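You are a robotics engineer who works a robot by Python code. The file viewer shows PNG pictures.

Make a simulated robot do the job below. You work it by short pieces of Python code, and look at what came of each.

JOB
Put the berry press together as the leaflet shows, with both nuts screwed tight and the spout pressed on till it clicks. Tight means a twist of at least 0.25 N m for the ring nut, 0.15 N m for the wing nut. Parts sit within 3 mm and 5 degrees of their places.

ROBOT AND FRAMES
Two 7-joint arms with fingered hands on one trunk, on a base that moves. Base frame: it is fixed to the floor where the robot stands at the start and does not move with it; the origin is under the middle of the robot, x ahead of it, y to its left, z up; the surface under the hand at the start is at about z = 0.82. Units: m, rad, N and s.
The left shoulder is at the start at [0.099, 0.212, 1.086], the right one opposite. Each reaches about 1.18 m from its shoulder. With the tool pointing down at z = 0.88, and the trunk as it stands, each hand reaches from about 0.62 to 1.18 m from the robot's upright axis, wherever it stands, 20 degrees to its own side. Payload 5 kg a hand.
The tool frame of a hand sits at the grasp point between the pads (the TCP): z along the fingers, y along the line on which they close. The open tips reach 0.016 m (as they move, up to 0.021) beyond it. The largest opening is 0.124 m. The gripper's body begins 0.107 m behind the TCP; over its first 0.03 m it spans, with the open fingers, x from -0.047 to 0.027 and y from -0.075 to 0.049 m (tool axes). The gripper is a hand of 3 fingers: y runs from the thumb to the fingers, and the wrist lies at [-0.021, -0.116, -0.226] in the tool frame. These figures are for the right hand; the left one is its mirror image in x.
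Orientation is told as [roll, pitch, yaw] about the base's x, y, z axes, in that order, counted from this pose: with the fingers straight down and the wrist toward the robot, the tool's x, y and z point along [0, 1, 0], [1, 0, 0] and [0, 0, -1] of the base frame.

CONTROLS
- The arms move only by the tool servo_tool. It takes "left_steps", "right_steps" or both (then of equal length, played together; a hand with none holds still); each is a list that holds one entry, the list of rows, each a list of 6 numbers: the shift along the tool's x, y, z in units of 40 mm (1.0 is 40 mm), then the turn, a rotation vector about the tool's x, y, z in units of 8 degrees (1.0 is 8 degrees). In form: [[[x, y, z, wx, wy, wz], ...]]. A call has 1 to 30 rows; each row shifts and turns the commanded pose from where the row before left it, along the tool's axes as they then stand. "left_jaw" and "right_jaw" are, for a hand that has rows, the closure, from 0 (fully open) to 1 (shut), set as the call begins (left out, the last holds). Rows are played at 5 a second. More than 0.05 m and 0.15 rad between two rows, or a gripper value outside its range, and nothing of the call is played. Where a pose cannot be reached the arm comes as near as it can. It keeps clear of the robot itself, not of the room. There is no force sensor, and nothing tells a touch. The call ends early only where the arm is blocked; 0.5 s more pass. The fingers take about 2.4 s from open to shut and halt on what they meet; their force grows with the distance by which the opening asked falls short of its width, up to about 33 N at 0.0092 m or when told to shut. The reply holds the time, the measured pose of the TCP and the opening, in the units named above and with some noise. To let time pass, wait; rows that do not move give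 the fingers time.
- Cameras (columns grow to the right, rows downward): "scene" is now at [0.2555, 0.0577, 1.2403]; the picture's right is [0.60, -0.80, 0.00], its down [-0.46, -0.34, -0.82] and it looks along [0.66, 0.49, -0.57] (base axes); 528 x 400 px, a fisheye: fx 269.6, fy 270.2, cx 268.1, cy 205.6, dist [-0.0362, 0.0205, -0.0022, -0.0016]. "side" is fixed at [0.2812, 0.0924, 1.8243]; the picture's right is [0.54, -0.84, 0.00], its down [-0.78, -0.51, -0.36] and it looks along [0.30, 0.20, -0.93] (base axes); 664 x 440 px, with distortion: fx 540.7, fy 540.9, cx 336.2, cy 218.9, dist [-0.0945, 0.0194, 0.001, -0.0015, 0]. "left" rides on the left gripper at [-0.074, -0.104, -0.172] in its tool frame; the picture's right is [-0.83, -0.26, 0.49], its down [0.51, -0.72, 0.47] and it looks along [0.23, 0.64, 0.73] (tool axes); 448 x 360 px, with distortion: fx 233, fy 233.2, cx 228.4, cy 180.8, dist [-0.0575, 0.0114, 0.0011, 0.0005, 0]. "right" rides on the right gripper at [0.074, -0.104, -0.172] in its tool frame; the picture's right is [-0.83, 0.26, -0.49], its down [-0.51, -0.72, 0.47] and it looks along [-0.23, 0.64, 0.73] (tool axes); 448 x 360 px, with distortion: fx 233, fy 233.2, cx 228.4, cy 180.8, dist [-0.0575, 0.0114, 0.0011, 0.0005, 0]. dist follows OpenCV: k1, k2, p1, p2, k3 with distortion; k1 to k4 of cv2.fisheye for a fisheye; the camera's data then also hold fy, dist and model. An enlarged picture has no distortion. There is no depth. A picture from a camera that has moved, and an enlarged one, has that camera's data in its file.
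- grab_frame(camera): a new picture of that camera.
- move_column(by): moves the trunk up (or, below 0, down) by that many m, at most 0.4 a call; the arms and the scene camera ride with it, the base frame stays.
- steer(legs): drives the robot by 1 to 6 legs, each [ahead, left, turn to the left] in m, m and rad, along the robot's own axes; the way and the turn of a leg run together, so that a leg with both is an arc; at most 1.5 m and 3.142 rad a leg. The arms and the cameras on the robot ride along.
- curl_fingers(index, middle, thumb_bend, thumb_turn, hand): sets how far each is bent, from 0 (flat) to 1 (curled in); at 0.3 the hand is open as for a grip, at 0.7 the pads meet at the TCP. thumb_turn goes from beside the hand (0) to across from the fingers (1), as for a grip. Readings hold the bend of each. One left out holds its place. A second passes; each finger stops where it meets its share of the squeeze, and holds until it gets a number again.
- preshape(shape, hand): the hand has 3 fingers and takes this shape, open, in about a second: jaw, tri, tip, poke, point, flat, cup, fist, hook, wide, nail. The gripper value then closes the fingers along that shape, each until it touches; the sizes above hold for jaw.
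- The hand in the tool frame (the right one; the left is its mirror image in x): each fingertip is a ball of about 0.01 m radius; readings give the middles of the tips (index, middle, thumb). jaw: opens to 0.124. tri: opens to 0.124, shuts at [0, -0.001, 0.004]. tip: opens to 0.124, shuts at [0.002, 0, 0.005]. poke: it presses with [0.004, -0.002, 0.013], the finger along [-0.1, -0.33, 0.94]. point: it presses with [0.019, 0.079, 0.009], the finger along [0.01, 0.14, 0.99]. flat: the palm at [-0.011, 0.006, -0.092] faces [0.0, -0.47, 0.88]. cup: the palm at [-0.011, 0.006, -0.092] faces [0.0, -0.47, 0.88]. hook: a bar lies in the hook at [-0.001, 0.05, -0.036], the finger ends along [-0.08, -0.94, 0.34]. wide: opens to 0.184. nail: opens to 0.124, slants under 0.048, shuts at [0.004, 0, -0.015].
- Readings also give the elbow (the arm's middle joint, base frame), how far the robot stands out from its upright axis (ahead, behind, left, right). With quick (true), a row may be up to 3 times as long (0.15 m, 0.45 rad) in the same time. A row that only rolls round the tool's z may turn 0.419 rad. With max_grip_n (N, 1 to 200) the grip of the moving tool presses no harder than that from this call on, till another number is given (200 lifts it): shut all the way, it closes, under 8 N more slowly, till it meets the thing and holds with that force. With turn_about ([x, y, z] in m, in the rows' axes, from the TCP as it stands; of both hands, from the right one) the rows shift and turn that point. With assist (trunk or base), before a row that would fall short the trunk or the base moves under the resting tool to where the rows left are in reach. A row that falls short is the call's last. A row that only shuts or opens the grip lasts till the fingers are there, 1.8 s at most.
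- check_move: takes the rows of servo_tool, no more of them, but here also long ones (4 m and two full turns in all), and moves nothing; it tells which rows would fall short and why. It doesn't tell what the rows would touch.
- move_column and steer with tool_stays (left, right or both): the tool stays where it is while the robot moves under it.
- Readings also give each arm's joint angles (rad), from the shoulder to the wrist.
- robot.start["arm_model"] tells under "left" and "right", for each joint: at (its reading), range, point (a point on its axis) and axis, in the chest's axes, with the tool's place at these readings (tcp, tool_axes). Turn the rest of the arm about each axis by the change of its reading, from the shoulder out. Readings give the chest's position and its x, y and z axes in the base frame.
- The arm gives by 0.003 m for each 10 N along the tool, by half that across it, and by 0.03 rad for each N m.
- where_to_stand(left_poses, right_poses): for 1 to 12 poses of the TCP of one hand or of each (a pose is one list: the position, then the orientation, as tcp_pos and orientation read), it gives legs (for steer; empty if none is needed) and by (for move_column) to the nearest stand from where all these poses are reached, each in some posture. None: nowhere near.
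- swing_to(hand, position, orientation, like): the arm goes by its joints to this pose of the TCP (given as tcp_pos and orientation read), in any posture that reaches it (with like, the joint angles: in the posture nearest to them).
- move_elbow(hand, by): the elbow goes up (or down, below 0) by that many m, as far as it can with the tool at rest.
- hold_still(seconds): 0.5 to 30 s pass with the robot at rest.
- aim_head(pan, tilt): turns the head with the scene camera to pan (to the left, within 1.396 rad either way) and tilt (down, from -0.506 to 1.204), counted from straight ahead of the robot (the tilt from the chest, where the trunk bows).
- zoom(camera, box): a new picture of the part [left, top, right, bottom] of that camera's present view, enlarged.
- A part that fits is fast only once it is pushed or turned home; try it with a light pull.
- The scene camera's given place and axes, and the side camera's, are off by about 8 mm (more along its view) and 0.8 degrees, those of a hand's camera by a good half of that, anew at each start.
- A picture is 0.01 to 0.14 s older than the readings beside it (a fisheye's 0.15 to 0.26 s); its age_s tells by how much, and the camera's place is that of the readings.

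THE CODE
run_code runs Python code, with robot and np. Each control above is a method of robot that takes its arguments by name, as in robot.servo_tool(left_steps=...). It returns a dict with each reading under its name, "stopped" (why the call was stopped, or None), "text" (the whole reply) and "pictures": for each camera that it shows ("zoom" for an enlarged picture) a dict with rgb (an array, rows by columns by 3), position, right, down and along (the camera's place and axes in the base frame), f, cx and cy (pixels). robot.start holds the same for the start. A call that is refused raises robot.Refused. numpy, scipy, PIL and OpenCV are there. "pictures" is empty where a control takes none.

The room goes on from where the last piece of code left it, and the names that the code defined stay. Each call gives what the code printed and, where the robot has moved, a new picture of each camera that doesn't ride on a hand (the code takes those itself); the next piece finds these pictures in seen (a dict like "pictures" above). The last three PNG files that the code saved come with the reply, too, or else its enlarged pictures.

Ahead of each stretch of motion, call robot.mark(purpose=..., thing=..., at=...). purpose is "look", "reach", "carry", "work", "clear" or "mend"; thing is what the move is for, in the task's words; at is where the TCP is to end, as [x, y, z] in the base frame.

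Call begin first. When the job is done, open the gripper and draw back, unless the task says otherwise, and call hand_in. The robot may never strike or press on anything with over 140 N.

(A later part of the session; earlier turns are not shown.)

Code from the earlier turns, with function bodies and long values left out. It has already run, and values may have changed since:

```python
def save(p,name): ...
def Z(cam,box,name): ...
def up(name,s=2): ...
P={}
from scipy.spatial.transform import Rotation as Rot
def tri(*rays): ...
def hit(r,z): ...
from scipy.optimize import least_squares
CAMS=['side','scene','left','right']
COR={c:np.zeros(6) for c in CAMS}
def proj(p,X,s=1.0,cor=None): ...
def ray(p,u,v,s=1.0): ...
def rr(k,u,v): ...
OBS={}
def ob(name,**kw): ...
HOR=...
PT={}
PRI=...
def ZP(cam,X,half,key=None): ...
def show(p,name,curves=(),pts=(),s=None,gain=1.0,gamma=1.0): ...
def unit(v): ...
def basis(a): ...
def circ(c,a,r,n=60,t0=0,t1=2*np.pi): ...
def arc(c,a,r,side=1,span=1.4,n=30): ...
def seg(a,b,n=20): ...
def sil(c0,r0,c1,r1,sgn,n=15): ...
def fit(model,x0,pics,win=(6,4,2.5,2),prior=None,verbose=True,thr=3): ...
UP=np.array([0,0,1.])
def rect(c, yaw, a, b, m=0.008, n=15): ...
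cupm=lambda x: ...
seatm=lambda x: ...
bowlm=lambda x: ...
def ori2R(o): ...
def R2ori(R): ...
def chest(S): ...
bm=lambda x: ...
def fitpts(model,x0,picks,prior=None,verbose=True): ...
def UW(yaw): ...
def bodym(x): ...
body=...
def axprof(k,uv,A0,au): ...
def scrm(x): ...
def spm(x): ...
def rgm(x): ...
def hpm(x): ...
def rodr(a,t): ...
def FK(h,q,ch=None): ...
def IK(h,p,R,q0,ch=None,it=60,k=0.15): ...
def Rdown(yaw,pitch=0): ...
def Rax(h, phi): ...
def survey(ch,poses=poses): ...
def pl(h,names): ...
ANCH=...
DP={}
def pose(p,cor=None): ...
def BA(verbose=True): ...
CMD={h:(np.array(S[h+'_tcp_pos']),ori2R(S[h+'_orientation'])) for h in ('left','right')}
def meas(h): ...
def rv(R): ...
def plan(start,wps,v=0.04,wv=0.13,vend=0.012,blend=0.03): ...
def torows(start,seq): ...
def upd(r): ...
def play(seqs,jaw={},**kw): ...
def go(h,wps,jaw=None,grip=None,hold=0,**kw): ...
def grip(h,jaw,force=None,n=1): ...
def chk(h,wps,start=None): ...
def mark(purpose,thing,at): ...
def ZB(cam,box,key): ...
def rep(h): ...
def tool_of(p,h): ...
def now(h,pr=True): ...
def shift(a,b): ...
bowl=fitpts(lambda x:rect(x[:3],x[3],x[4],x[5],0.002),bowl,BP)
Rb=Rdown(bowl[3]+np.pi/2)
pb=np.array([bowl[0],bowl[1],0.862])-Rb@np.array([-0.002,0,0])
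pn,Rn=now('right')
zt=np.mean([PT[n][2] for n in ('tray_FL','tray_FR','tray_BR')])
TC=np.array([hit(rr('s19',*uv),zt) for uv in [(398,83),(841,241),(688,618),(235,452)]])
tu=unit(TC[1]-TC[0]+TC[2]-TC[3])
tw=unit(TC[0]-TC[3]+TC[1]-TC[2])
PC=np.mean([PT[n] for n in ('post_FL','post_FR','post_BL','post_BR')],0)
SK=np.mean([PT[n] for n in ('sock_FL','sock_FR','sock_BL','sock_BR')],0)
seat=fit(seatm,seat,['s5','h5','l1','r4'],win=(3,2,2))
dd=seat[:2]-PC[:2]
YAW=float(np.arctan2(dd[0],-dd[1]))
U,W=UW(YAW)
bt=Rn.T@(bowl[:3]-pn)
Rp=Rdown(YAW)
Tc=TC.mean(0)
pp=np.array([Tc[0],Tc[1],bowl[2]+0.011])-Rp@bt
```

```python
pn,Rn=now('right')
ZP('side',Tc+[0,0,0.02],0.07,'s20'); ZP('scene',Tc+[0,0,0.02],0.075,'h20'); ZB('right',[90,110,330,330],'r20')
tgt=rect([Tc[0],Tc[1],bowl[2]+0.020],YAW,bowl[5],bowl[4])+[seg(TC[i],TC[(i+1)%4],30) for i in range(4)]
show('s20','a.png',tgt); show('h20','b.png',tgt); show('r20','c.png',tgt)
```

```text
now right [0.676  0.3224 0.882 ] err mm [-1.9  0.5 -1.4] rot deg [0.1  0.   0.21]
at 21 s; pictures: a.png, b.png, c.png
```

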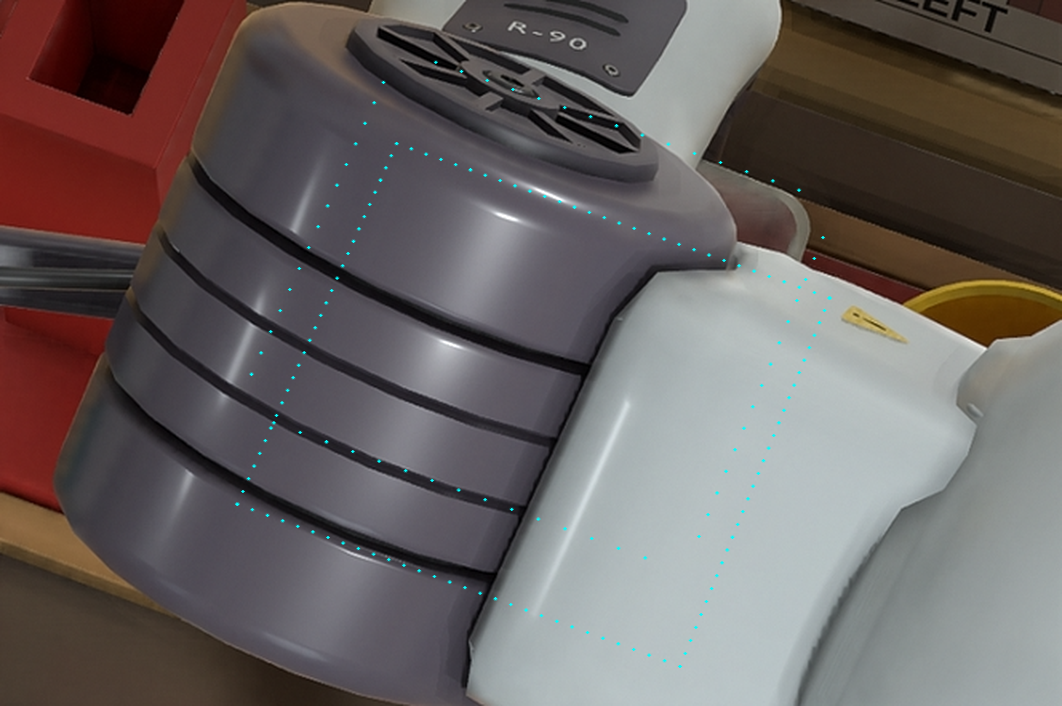

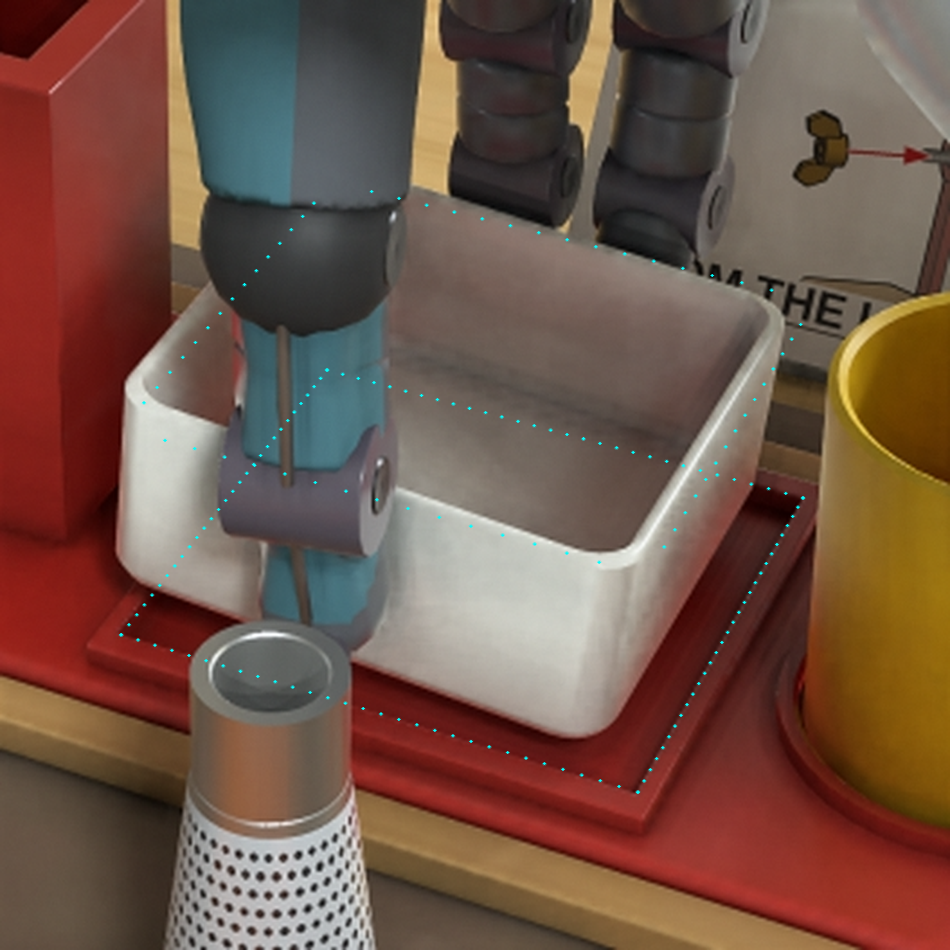

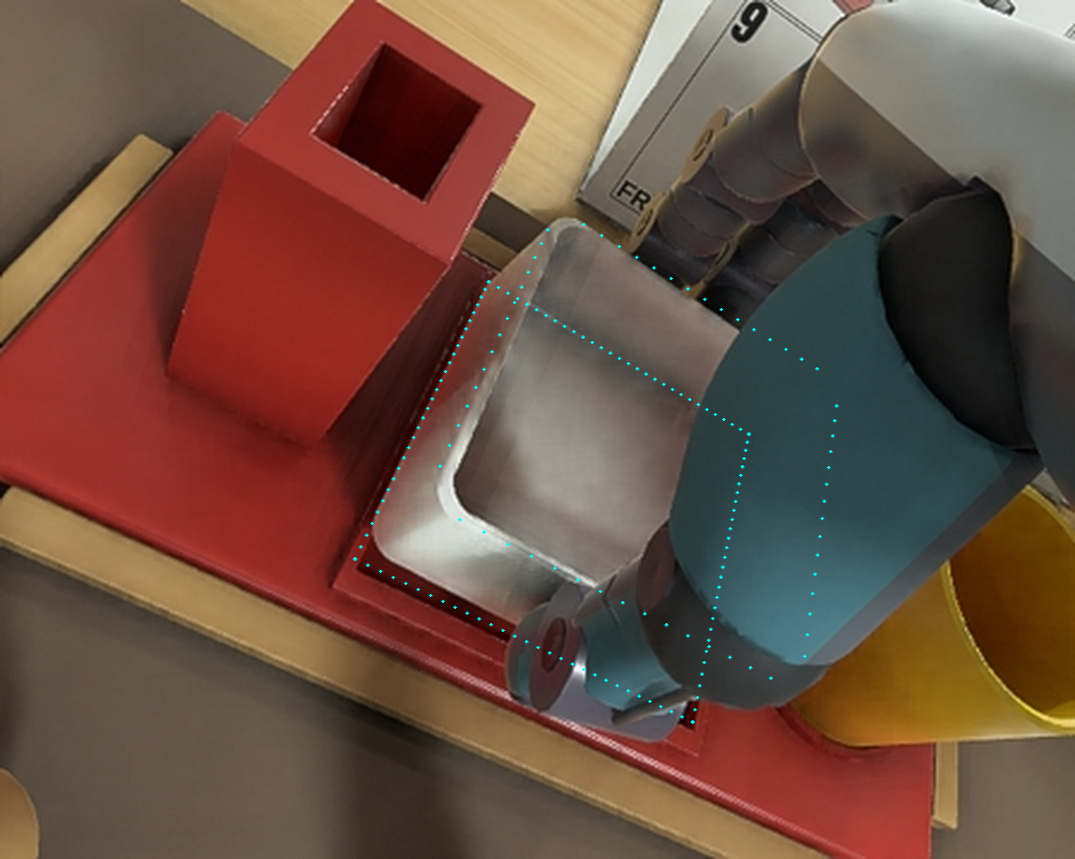

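```python
ob('post_FL',r20=(240,139)); ob('post_BR',r20=(535,104)); ob('post_FR',r20=(450,265),h20=(51,95))
ob('sock_FL',r20=(314,133)); ob('sock_BL',r20=(384,42)); ob('sock_BR',r20=(482,106)); ob('sock_FR',r20=(428,203))
ob('tray_FL',r20=(334,586),s19=(208,468),h20=(88,646)); ob('tray_FR',s19=(696,649),h20=(643,816)); ob('tray_BR',s19=(867,223)); ob('leaf_9BL',r20=(611,195))
BA(['post_FL','post_FR','sock_FR','tray_FR','tray_FL','leaf_9BL','discL','discR','idxR','wing','spout_top','aug_end'])
def rrect(c,R,a,b,r=0.007):
    pts=[]
    for k,(sx,sy) in enumerate(((1,1),(-1,1),(-1,-1),(1,-1))):
        t=np.linspace(0,np.pi/2,6)+k*np.pi/2; pts+=list(np.stack([sx*(a/2-r)+r*np.cos(t),sy*(b/2-r)+r*np.sin(t),0*t],1))
    pts.append(pts[0]); pts=np.array(pts); pts=np.concatenate([seg(a_,b_,max(2,int(np.linalg.norm(b_-a_)/0.003)))[:-1] for a_,b_ in zip(pts[:-1],pts[1:])]+[pts[:1]])
    return np.asarray(c)+pts@R.T
RP=np.array([U,W,UP]).T
def bowl6(x):
    R=RP@Rot.from_rotvec(x[3:6]).as_matrix(); return [rrect(x[:3],R,0.0931,0.0847),rrect(x[:3]-R[:,2]*0.039,R,0.0931,0.0847)]
b6=fitpts(bowl6,[Tc[0],Tc[1]+0.002,bowl[2]+0.02,0,0.04,0],{'h20':[(200,293),(145,357),(430,193),(720,283),(770,370),(645,535),(200,426),(480,530),(170,597),(400,680),(530,728),(650,665),(720,540)],
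 'r20':[(600,232),(720,310),(500,551),(570,585),(420,580),(490,613),(385,490),(455,345)]})
show('h20','a.png',bowl6(b6)); show('r20','b.png',bowl6(b6),pts=[PT[n] for n in PT])
zt=np.mean([PT[n][2] for n in ('tray_FL','tray_FR','tray_BR')]); TC=np.array([hit(rr('s19',*uv),zt) for uv in [(398,83),(841,241),(688,618),(235,452)]]); Tc=TC.mean(0)
Rb6=RP@Rot.from_rotvec(b6[3:6]).as_matrix(); bot=b6[:3]-Rb6[:,2]*0.039; print('bottom centre off (u,w,z)',RP.T@(bot-Tc))
```

```text
post_FR [0.6416 0.3815 0.9368] [0.0005 0.0005 0.0008] {'s1': 0.5, 'h1': 0.3, 'l1': 0.8, 'r3': 0.6, 'r20': 1.5, 'h20': 0.8}
post_FL [0.6341 0.4184 0.937 ] [0.0006 0.0005 0.0008] {'s1': 0.4, 'h1': 0.2, 'l1': 0.2, 'r3': 0.3, 'r7': 0.2, 'r20': 0.6}
sock_FR [0.6481 0.3916 0.9371] [0.0006 0.0005 0.0008] {'s1': 0.1, 'h1': 0.4, 'l1': 0.9, 'r3': 1.1, 'r20': 0.5}
tray_FL [0.6183 0.3585 0.8452] [0.0005 0.0005 0.0008] {'s1': 0.5, 'h1': 1.2, 'l1': 0.4, 'h2': 0.5, 'r3': 0.6, 'r20': 0.6, 's19': 0.5, 'h20': 0.5}
tray_FR [0.6383 0.2585 0.8451] [0.0004 0.0004 0.0008] {'s2': 2.0, 'h2': 0.8, 'l1': 1.5, 'r3': 1.1, 'r4': 0.7, 's19': 2.8, 'h20': 1.3}
leaf_9BL [0.7916 0.3616 0.8274] [0.0009 0.0006 0.0012] {'s4': 0.1, 'h4': 0.6, 'l1': 0.8, 'r3': 0.2, 'r20': 0.9}
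discL [0.3894 0.5102 1.2939] [0.0009 0.0012 0.0009] {'s11': 0.0, 'h12': 0.1}
wing [0.5649 0.0094 0.8424] [0.0005 0.0004 0.0012] {'s9': 0.7, 'h9': 0.5, 'r7': 0.6}
discR [0.6294 0.0615 1.1648] [0.0008 0.0005 0.0008] {'h13': 0.3, 's13': 0.2}
idxR [0.7788 0.1796 0.9487] [0.0008 0.0004 0.0008] {'r4': 1.0, 'h14': 0.2, 's13': 1.1}
spout_top [0.4997 0.1289 0.8755] [0.0005 0.0005 0.0011] {'r7': 2.2, 's9': 0.0, 'h9': 0.9}
aug_end [0.5038 0.1767 0.8507] [0.0005 0.0005 0.0011] {'r7': 0.4, 's8': 0.5, 'h8': 0.8}
side [ 0.0073 -0.0058  0.0021 -0.0116 -0.005   0.0015] [0.0018 0.0019 0.0013 0.0019 0.0018 0.0016]
scene [ 0.0055 -0.0017 -0.0024  0.0032 -0.0077  0.0061] [0.0011 0.0011 0.0007 0.0018 0.0019 0.0013]
left [ 0.0006  0.0022 -0.0052 -0.0005  0.0037  0.0037] [0.0012 0.001  0.001  0.0022 0.0025 0.0019]
right [-0.0017  0.0017 -0.0033 -0.0057 -0.0076 -0.0044] [0.0007 0.0008 0.0007 0.0023 0.0016 0.001 ]
fitpts [ 0.6754  0.3207  0.8911 -0.0101  0.0701 -0.0001] res [-3.2 -4.7 -4.6 -3.2  9.6 -7.3 -1.6  4.7 -3.7 -4.9 -4.6 -4.  -8.9 -1.4  3.5  6.2  2.  -0.5 -3.8 -3.7 -1.5]
bottom centre off (u,w,z) [-0.0055 -0.0002  0.0071]
at 21 s; pictures: a.png, b.png
```

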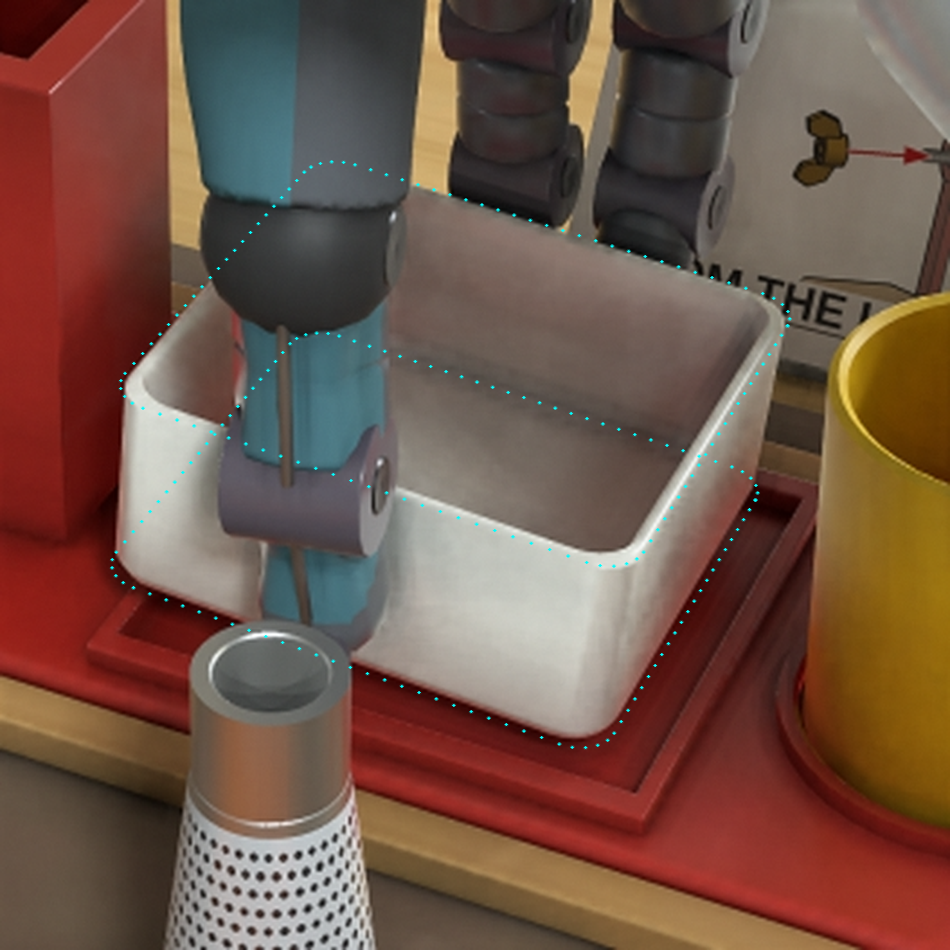

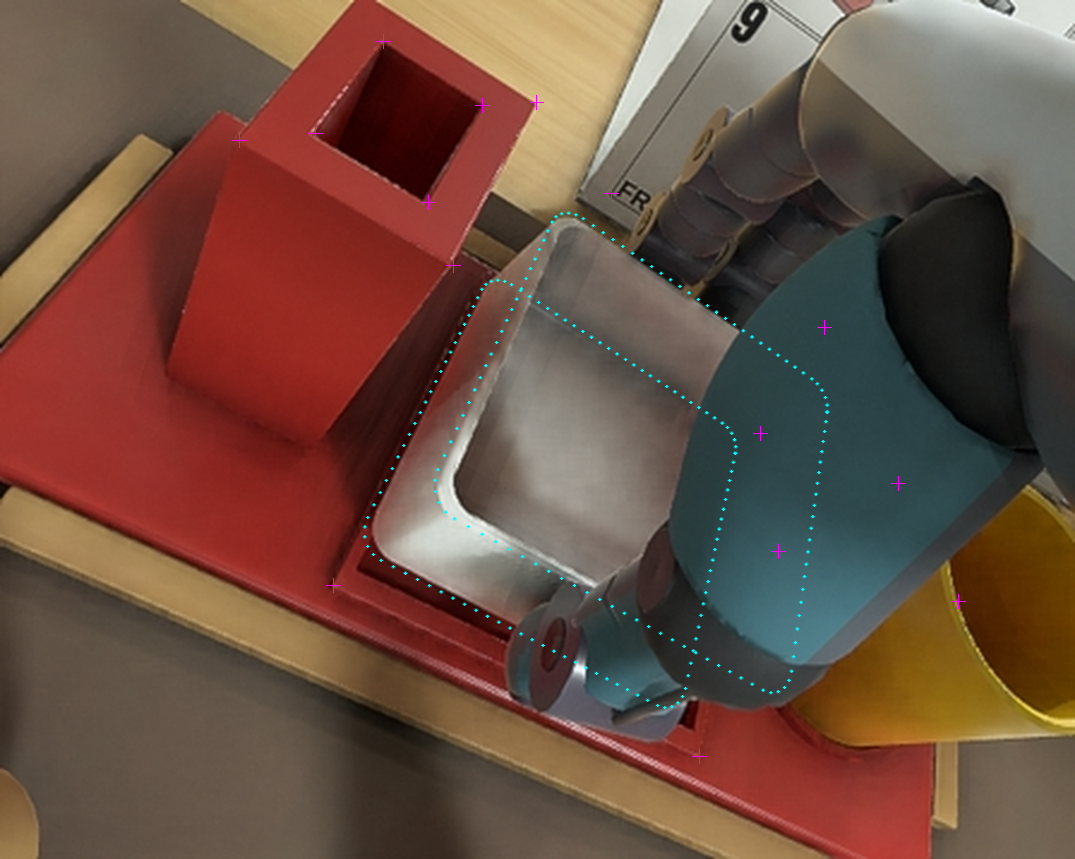

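```python
def gkey(p): return (p['cam'],)+tuple(np.round(p['position'],4))
def pose(p,cor=None,dp=None):
    c=(cor or COR)[p['cam']]+(DP if dp is None else dp).get(gkey(p),0)
    if '_R' not in p:
        Uu,_,Vt=np.linalg.svd(np.array([p['right'],p['down'],p['along']],float).T); p['_R']=Uu@Vt
    R=p['_R']
    return np.array(p['position'],float)+R@c[:3], R@Rot.from_rotvec(c[3:]).as_matrix()
def proj(p,X,s=1.0,cor=None,dp=None):
    o,R=pose(p,cor,dp); X=np.asarray(X,float); q=(X-o)@R
    uv=np.stack([p['f']*q[...,0]/q[...,2]+p['cx'],p['f']*q[...,1]/q[...,2]+p['cy']],-1)
    return (uv+0.5)*s-0.5
def BA(verbose=True):
    names=[n for n in OBS if len(OBS[n])>=2]
    bypic={}
    for i,n in enumerate(names):
        for k,uv in OBS[n].items(): bypic.setdefault(k,[]).append((i,uv))
    G=sorted({gkey(P[k]) for k in bypic if P[k]['cam']!='side'}); N=len(names)*3+24
    x0=np.concatenate([COR[c] for c in CAMS]+[tri(*[ray(P[k],*uv) for k,uv in OBS[n].items()])[0] for n in names]+[DP.get(g,np.zeros(6)) for g in G])
    bypic={k:(np.array([a for a,b in v]),np.array([b for a,b in v])) for k,v in bypic.items()}
    def f(x):
        cor={c:x[6*i:6*i+6] for i,c in enumerate(CAMS)}; X=x[24:N].reshape(-1,3); r=[]; dp={g:x[N+6*i:N+6*i+6] for i,g in enumerate(G)}
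        for k,(ii,uv) in bypic.items(): r.append((proj(P[k],X[ii],1,cor,dp)-uv).ravel()/0.7)
        for c in CAMS:
            a=PRI[c]; r.append(cor[c]/np.array([a[0],a[1],a[2],a[3],a[3],a[3]]))
        for g in G: r.append(dp[g]/(np.array([4,4,4,3,3,3])*1e-4 if g[0]=='scene' else np.array([7,7,7,12,12,12])*1e-4))
        for h in HOR:
            z=X[[names.index(n) for n in h],2]; r.append((z-z.mean())/0.0002)
        for n,(p0,ax,sg) in ANCH.items():
            d=X[names.index(n)]-p0
            if ax is not None: d=d-(d@ax)*ax
            r.append(d/sg)
        return np.concatenate(r)
    s=least_squares(f,x0,loss='soft_l1',f_scale=2,x_scale=0.001,max_nfev=25)
    for i,c in enumerate(CAMS): COR[c]=s.x[6*i:6*i+6].copy()
    for i,g in enumerate(G): DP[g]=s.x[N+6*i:N+6*i+6].copy()
    X=s.x[24:N].reshape(-1,3); sd=np.sqrt(np.diag(np.linalg.inv(s.jac.T@s.jac)))
    for i,n in enumerate(names):
        PT[n]=X[i]
        if verbose and not n.startswith('_') and (verbose is True or n in verbose): print(n,X[i],sd[24+3*i:27+3*i],{k:round(float(np.linalg.norm(proj(P[k],X[i])-uv)),1) for k,uv in OBS[n].items()})
    for i,c in enumerate(CAMS): print(c,COR[c],sd[6*i:6*i+6])
    for g in G: print(g[0],np.round(DP[g]*1000,1),end=' | ')
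    print()
BA(['post_FL','tray_FR','tray_FL','discL','discR','idxR','wing'])
def press_frame():
    global PC,SK,TC,Tc,seat,YAW,U,W,RP
    zt=np.mean([PT[n][2] for n in ('tray_FL','tray_FR','tray_BR')]); TC=np.array([hit(rr('s19',*uv),zt) for uv in [(398,83),(841,241),(688,618),(235,452)]]); Tc=TC.mean(0)
    PC=np.mean([PT[n] for n in ('post_FL','post_FR','post_BL','post_BR')],0); SK=np.mean([PT[n] for n in ('sock_FL','sock_FR','sock_BL','sock_BR')],0)
    seat=fit(seatm,seat,['s5','h5','l1','r4'],win=(4,3,2,2)); dd=seat[:2]-PC[:2]; YAW=float(np.arctan2(dd[0],-dd[1])); U,W=UW(YAW); RP=np.array([U,W,UP]).T; print('post',PC,SK,'tray',Tc,'yaw',YAW)
press_frame()
def bowl6(x):
    R=RP@Rot.from_rotvec(x[3:6]).as_matrix(); return [rrect(x[:3],R,x[6],x[6]-0.008),rrect(x[:3]-R[:,2]*x[7],R,x[6],x[6]-0.008)]
b6=fitpts(bowl6,[*b6[:6],0.092,0.038],{'h20':[(200,293),(145,357),(430,193),(720,283),(770,370),(645,535),(200,426),(480,530),(170,597),(400,680),(530,728),(650,665),(720,540)],
 'r20':[(600,232),(720,310),(500,551),(570,585),(420,580),(490,613),(385,490),(455,345)]})
Rb6=RP@Rot.from_rotvec(b6[3:6]).as_matrix(); bot=b6[:3]-Rb6[:,2]*b6[7]; print('bottom centre off (u,w,z)',RP.T@(bot-Tc))
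show('h20','a.png',bowl6(b6))
```

```text
post_FL [0.6358 0.4186 0.9374] [0.0008 0.0008 0.0009] {'s1': 0.5, 'h1': 0.3, 'l1': 0.2, 'r3': 0.2, 'r7': 0.4, 'r20': 0.7}
tray_FL [0.6199 0.3586 0.8457] [0.0007 0.0008 0.0011] {'s1': 0.5, 'h1': 1.1, 'l1': 0.3, 'h2': 0.4, 'r3': 0.2, 'r20': 0.2, 's19': 0.5, 'h20': 0.2}
tray_FR [0.6397 0.2586 0.8456] [0.0007 0.0006 0.0011] {'s2': 2.1, 'h2': 0.7, 'l1': 1.5, 'r3': 0.5, 'r4': 0.2, 's19': 2.6, 'h20': 0.9}
discL [0.3905 0.5111 1.2937] [0.0009 0.0013 0.001 ] {'s11': 0.1, 'h12': 0.1}
wing [0.5656 0.0099 0.8431] [0.0007 0.0007 0.0015] {'s9': 0.4, 'h9': 0.8, 'r7': 0.4}
discR [0.6298 0.0618 1.1648] [0.0009 0.0007 0.0008] {'h13': 0.2, 's13': 0.1}
idxR [0.7799 0.1794 0.9488] [0.0009 0.0006 0.0008] {'r4': 0.2, 'h14': 0.3, 's13': 0.7}
side [ 0.0052 -0.0053  0.0024 -0.0097 -0.0024  0.0034] [0.0019 0.002  0.0017 0.002  0.0019 0.002 ]
scene [ 0.0043 -0.0019 -0.0016  0.0045 -0.0043  0.0062] [0.0013 0.0012 0.001  0.002  0.0022 0.0017]
left [-0.0003  0.0016 -0.0043  0.002   0.0037  0.0045] [0.0014 0.0012 0.0012 0.0024 0.0026 0.0024]
right [-0.0005  0.0019 -0.0031 -0.0029 -0.007  -0.0004] [0.0008 0.0009 0.0008 0.0025 0.0021 0.002 ]
left [-0.   0.1 -0.1  0.1  0.2  0.2] | right [-0.2 -0.9 -0.2  0.8 -0.2 -0.3] | right [ 0.3  0.6  0.  -0.6 -0.1 -0.1] | right [-0.3  0.7  0.5 -0.8 -0.1 -0.1] | right [ 0.1 -0.4 -0.4  0.5  0.1  0.5] | scene [-0.1  0.3  0.1 -0.1 -0.   0. ] | scene [-0.  -0.1  0.1  0.  -0.   0. ] | scene [ 0.1 -0.2 -0.2  0.1  0.  -0. ] | 
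fit [0.6948 0.2273 0.8443 0.0325 0.03  ] med res 0.33 n 340
post [0.6609 0.4045 0.9373] [0.6607 0.4047 0.9375] tray [0.6773 0.3179 0.8456] yaw 0.18890353470022148
fitpts [ 0.6764  0.3204  0.8915 -0.0069  0.0711 -0.0105  0.0926  0.037 ] res [-1.1 -3.1 -2.3  0.8  9.2 -6.1 -4.2  0.4  2.4 -0.1 -0.5  0.5 -5.7  0.5  6.   4.9  0.1  1.5 -2.4 -0.4  2.7]
bottom centre off (u,w,z) [-0.0053 -0.0006  0.0089]
at 21 s; pictures: a.png
```

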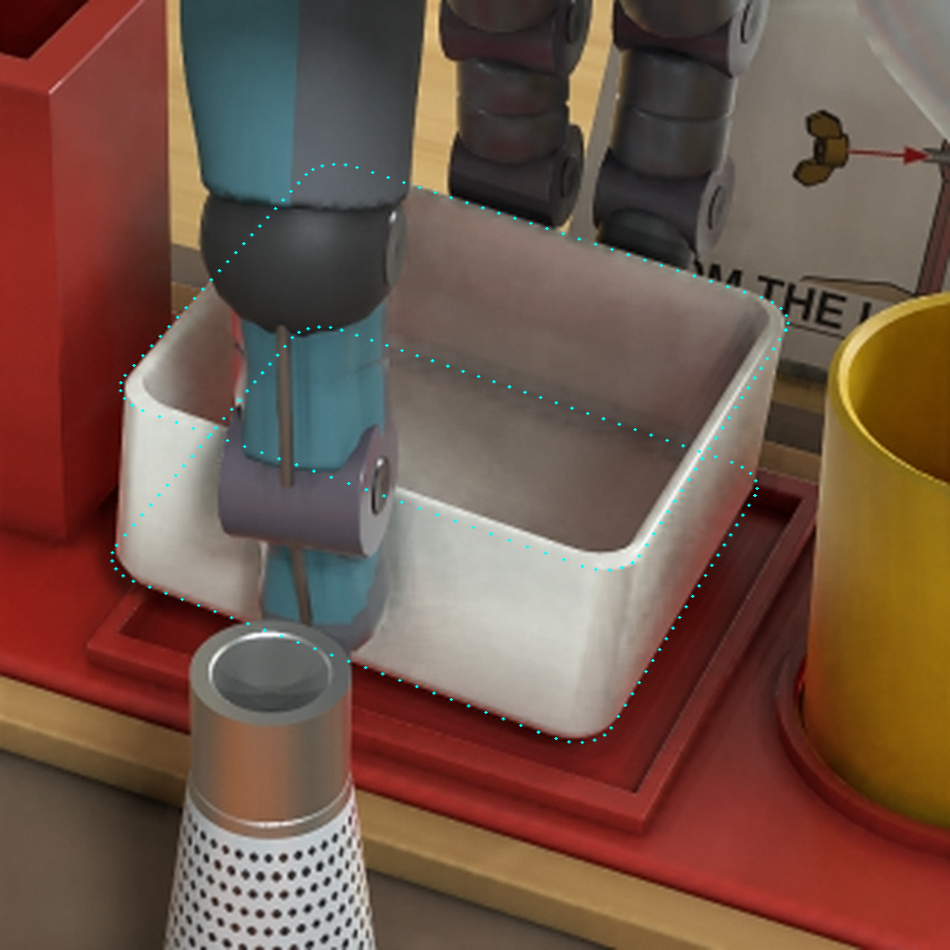

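```python
def retarget(h,Xc,Rc_,Xt,Rt_):
    """command pose that takes a held thing from (Xc,Rc_) to (Xt,Rt_)"""
    p,R=CMD[h]; Rd=Rt_@Rc_.T; return np.asarray(Xt)+Rd@(p-np.asarray(Xc)),Rd@R
pa,Ra=retarget('right',b6[:3],Rb6,[Tc[0],Tc[1],0.8875],RP@Rot.from_rotvec([0,0,-0.004]).as_matrix())
mark('carry','bowl',pa-[0,0,0.0068])
go('right',[(pa,Ra),(pa-[0,0,0.0068],Ra)],v=0.004,wv=0.03,vend=0.003,blend=0,hold=1)
```

```text
right t 22.4 tcp [0.6781 0.3181 0.8733] err mm [-0.8 -0.7  0.7] rot deg [-0.02  0.15 -0.23] w 0.0786 q [2.204, -0.051, -1.541, 1.623, 0.92, -1.599, 1.442] elbow [0.5754, -0.1509, 1.083] chest [0.0826, 0.0006, 1.0966] [-0.0034, -0.0049, 0.0] stopped None
at 22 s; pictures: scene, side
```

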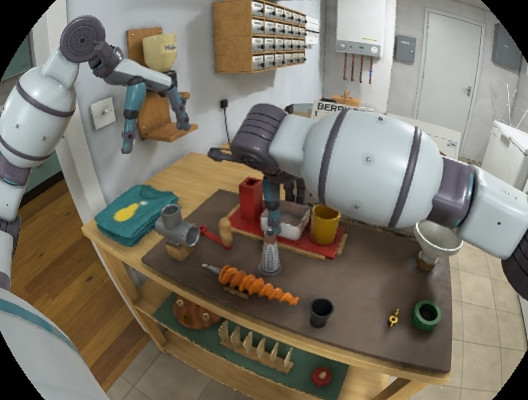

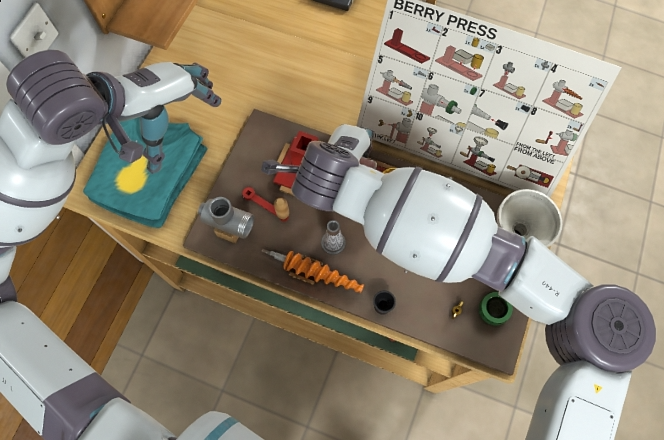

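```python
now('right'); ZP('scene',Tc+[0,0,0.02],0.075,'h21'); ZB('right',[90,110,330,330],'r21')
tg=bowl6([Tc[0],Tc[1],0.8815,0,0,0,0.092,0.037])[:1]
show('h21','a.png',tg); show('r21','b.png',tg)
```

```text
now right [0.6778 0.3193 0.8727] err mm [-1.1  0.5  0.1] rot deg [ 0.09  0.01 -0.1 ]
at 22 s; pictures: a.png, b.png
```

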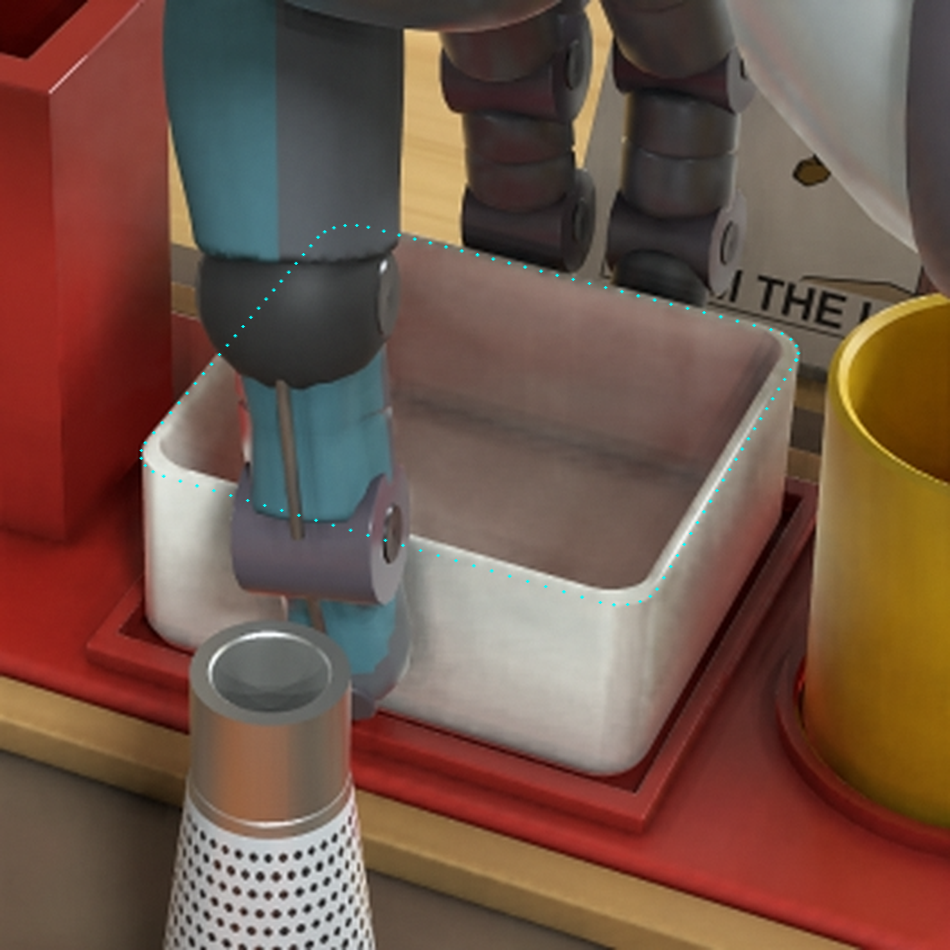

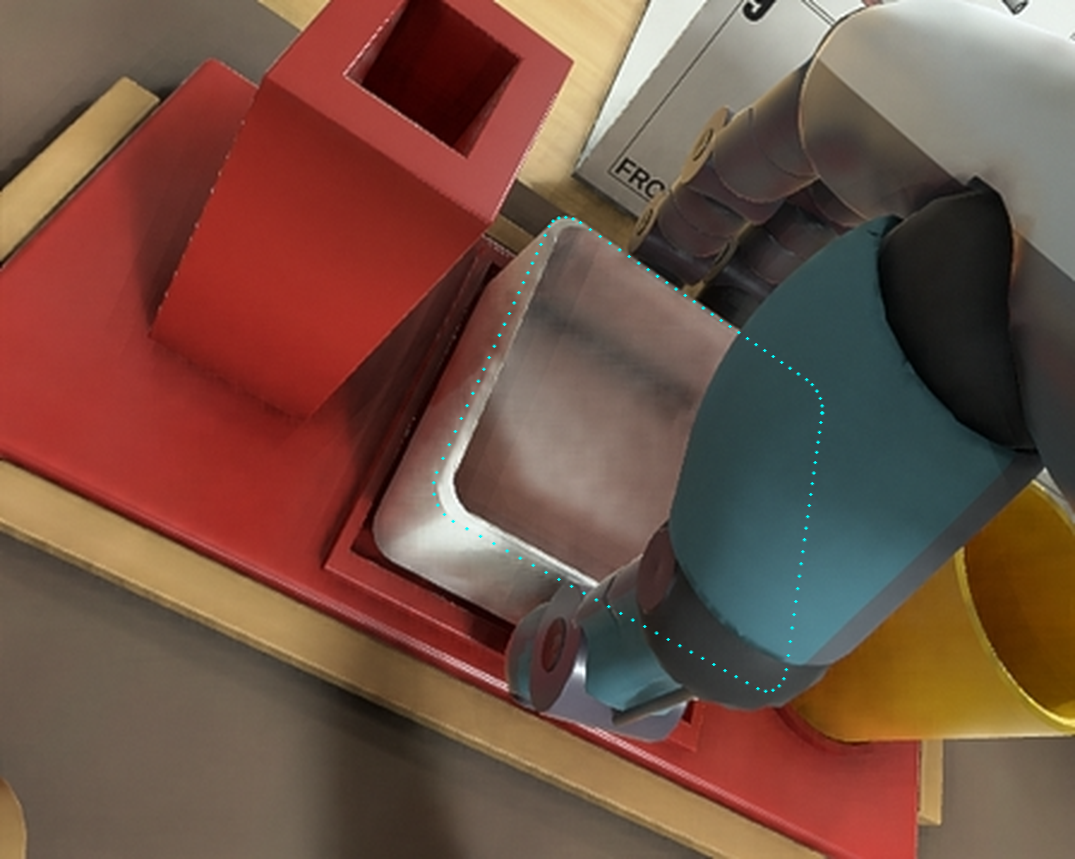

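```python
pa,Ra=CMD['right']
go('right',[(pa-[0,0,0.0012],Ra)],v=0.003)
pw=np.array([0.64,0.10,1.02])
mark('clear','bowl',pw)
grip('right',0.15)
go('right',[(pa+[0,0,0.11],Rdown(YAW)),(pw,Rdown(YAW+0.25))])
BODYP={'s7':[(470,158),(579,250),(460,367),(354,265),(808,365),(712,572),(650,280),(360,437),(277,380),(330,220),(251,300),(280,228)],
  'h7':[(470,156),(315,245),(410,290),(554,205),(738,385),(783,460),(665,641),(608,570),(650,357),(330,517),(244,420),(260,345)],
  'l7':[(445,232),(296,390),(495,561),(647,420),(520,220),(240,428),(480,723),(800,494),(195,480),(410,755),(185,600),(280,722),(800,232)]}
body=fitpts(bodym,body+np.r_[-0.003,0,0.005,np.zeros(8)],BODYP)
Rl=Rdown(body[3]); pbd=body[:3]+[0,0,0.005]-Rl@np.array([0.002,0,0])
chk('left',[(pbd+[0,0,0.11],Rl),(pbd,Rl),(pbd+[0,0,0.07],Rl),([0.66,0.405,1.03],Rdown(YAW)),([0.66,0.405,0.97],Rdown(YAW))])
```

```text
right t 22.8 tcp [0.6781 0.3182 0.873 ] err mm [-0.8 -0.6  1.6] rot deg [-0.02  0.15 -0.23] w 0.0786 q [2.204, -0.052, -1.541, 1.623, 0.92, -1.599, 1.442] elbow [0.5754, -0.1509, 1.083] chest [0.0826, 0.0005, 1.0966] [-0.0034, -0.0049, 0.0] stopped None
right t 24.2 tcp [0.6789 0.3185 0.8703] err mm [-0.  -0.3 -1.1] rot deg [ 0.    0.04 -0.23] w 0.1055 q [2.203, -0.051, -1.543, 1.625, 0.916, -1.597, 1.443] elbow [0.5721, -0.1493, 1.0848] chest [0.0828, 0.0006, 1.0965] [-0.0034, -0.0049, 0.0] stopped None
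tips [[0.0086, 0.0617, 0.0053], [-0.0161, 0.062, 0.0046], [0.0004, -0.0637, 0.0035]] [0.36, 0.36, 0.36, 0.98]
right t 26.8 tcp [0.6408 0.1013 1.0219] err mm [0.8 1.3 1.9] rot deg [-0.   -0.13  0.23] w 0.1055 q [2.316, 0.473, -1.314, 2.068, 1.215, -1.527, 1.138] elbow [0.5348, -0.3975, 1.1424] chest [0.0831, 0.0011, 1.096] [-0.0034, -0.0049, 0.0] stopped None
fitpts [0.4716 0.455  0.8987 0.1898 0.0501 0.02   0.0235 0.0481 0.0371 0.0496 0.0111] res [ 2.  -1.3 -2.3 -2.9 -1.8 -0.2  1.4 -0.5  0.1 -1.2  0.2  1.5  0.9 -2.9  0.5  3.5 -2.1 -0.4  0.9  0.6 -0.7 -1.  -1.  -0.7 -1.   2.8  0.7 -1.   2.9  2.9  2.4
  1.9  1.2  0.3  0.8 -1.6 -1.6]
every row is in reach
left fingertips at the last pose, as now bent (base frame): [[0.732, 0.409, 0.968], [0.727, 0.434, 0.967], [0.59, 0.391, 0.969]]
at 27 s; pictures: scene, side
```

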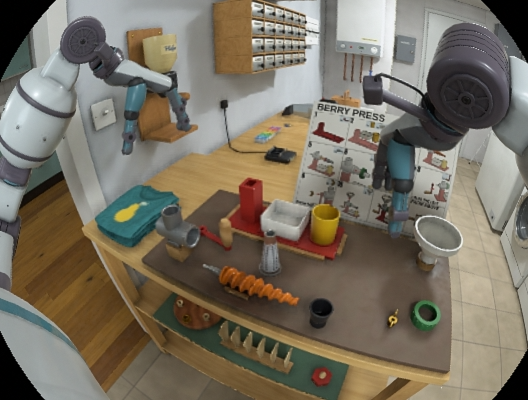

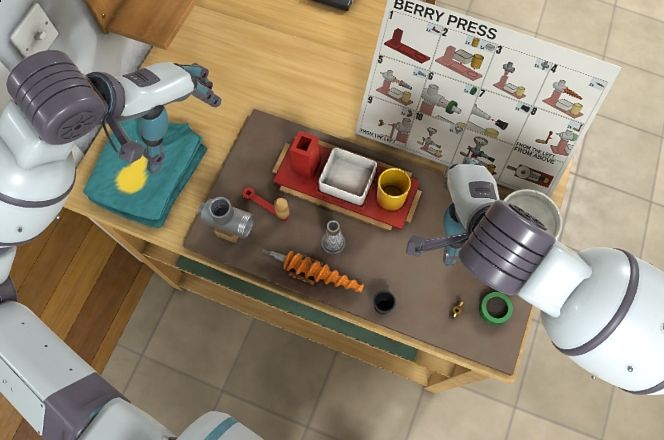

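```python
mark('reach','body',pbd)
go('left',[(pbd+[0,0,0.11],Rl),(pbd+[0,0,0.07],Rl)],jaw=0.33)
```

```text
left t 28.5 tcp [0.4724 0.4515 0.9755] err mm [ 0.4 -1.6  1.8] rot deg [ 0.02 -0.11 -0.04] w 0.0844 q [0.428, 1.155, 0.834, 2.48, 1.26, -1.81, 0.71] elbow [0.0895, 0.6555, 0.9177] chest [0.0829, 0.0006, 1.0962] [-0.0034, -0.0049, 0.0] stopped None
at 28 s; pictures: scene, side
```

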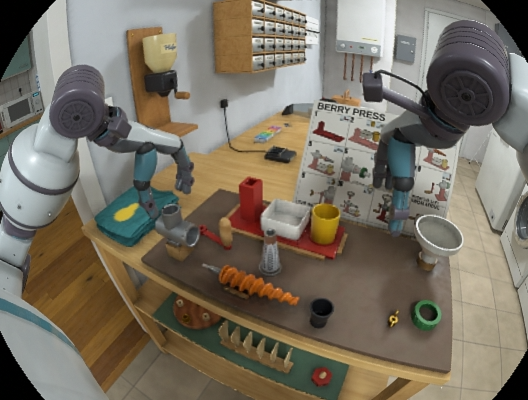

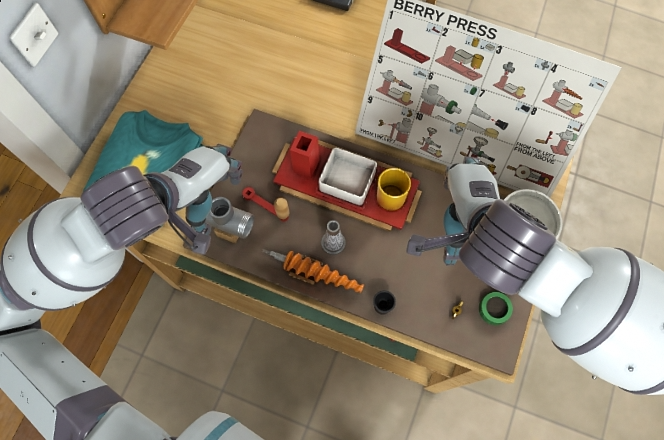

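```python
now('left'); ZB('left',[150,20,448,260],'l22'); ZB('left',[140,150,380,343],'l23')
show('l22','a.png',pts=[PT[n] for n in PT]); show('l23','b.png',bodym(body),pts=[PT[n] for n in PT])
ZP('scene',Tc+[0,0,0.02],0.11,'h22'); show('h22','c.png')
```

```text
now left [0.4717 0.4524 0.9749] err mm [-0.3 -0.6  1.3] rot deg [ 0.14 -0.19  0.01]
at 28 s; pictures: a.png, b.png, c.png
```

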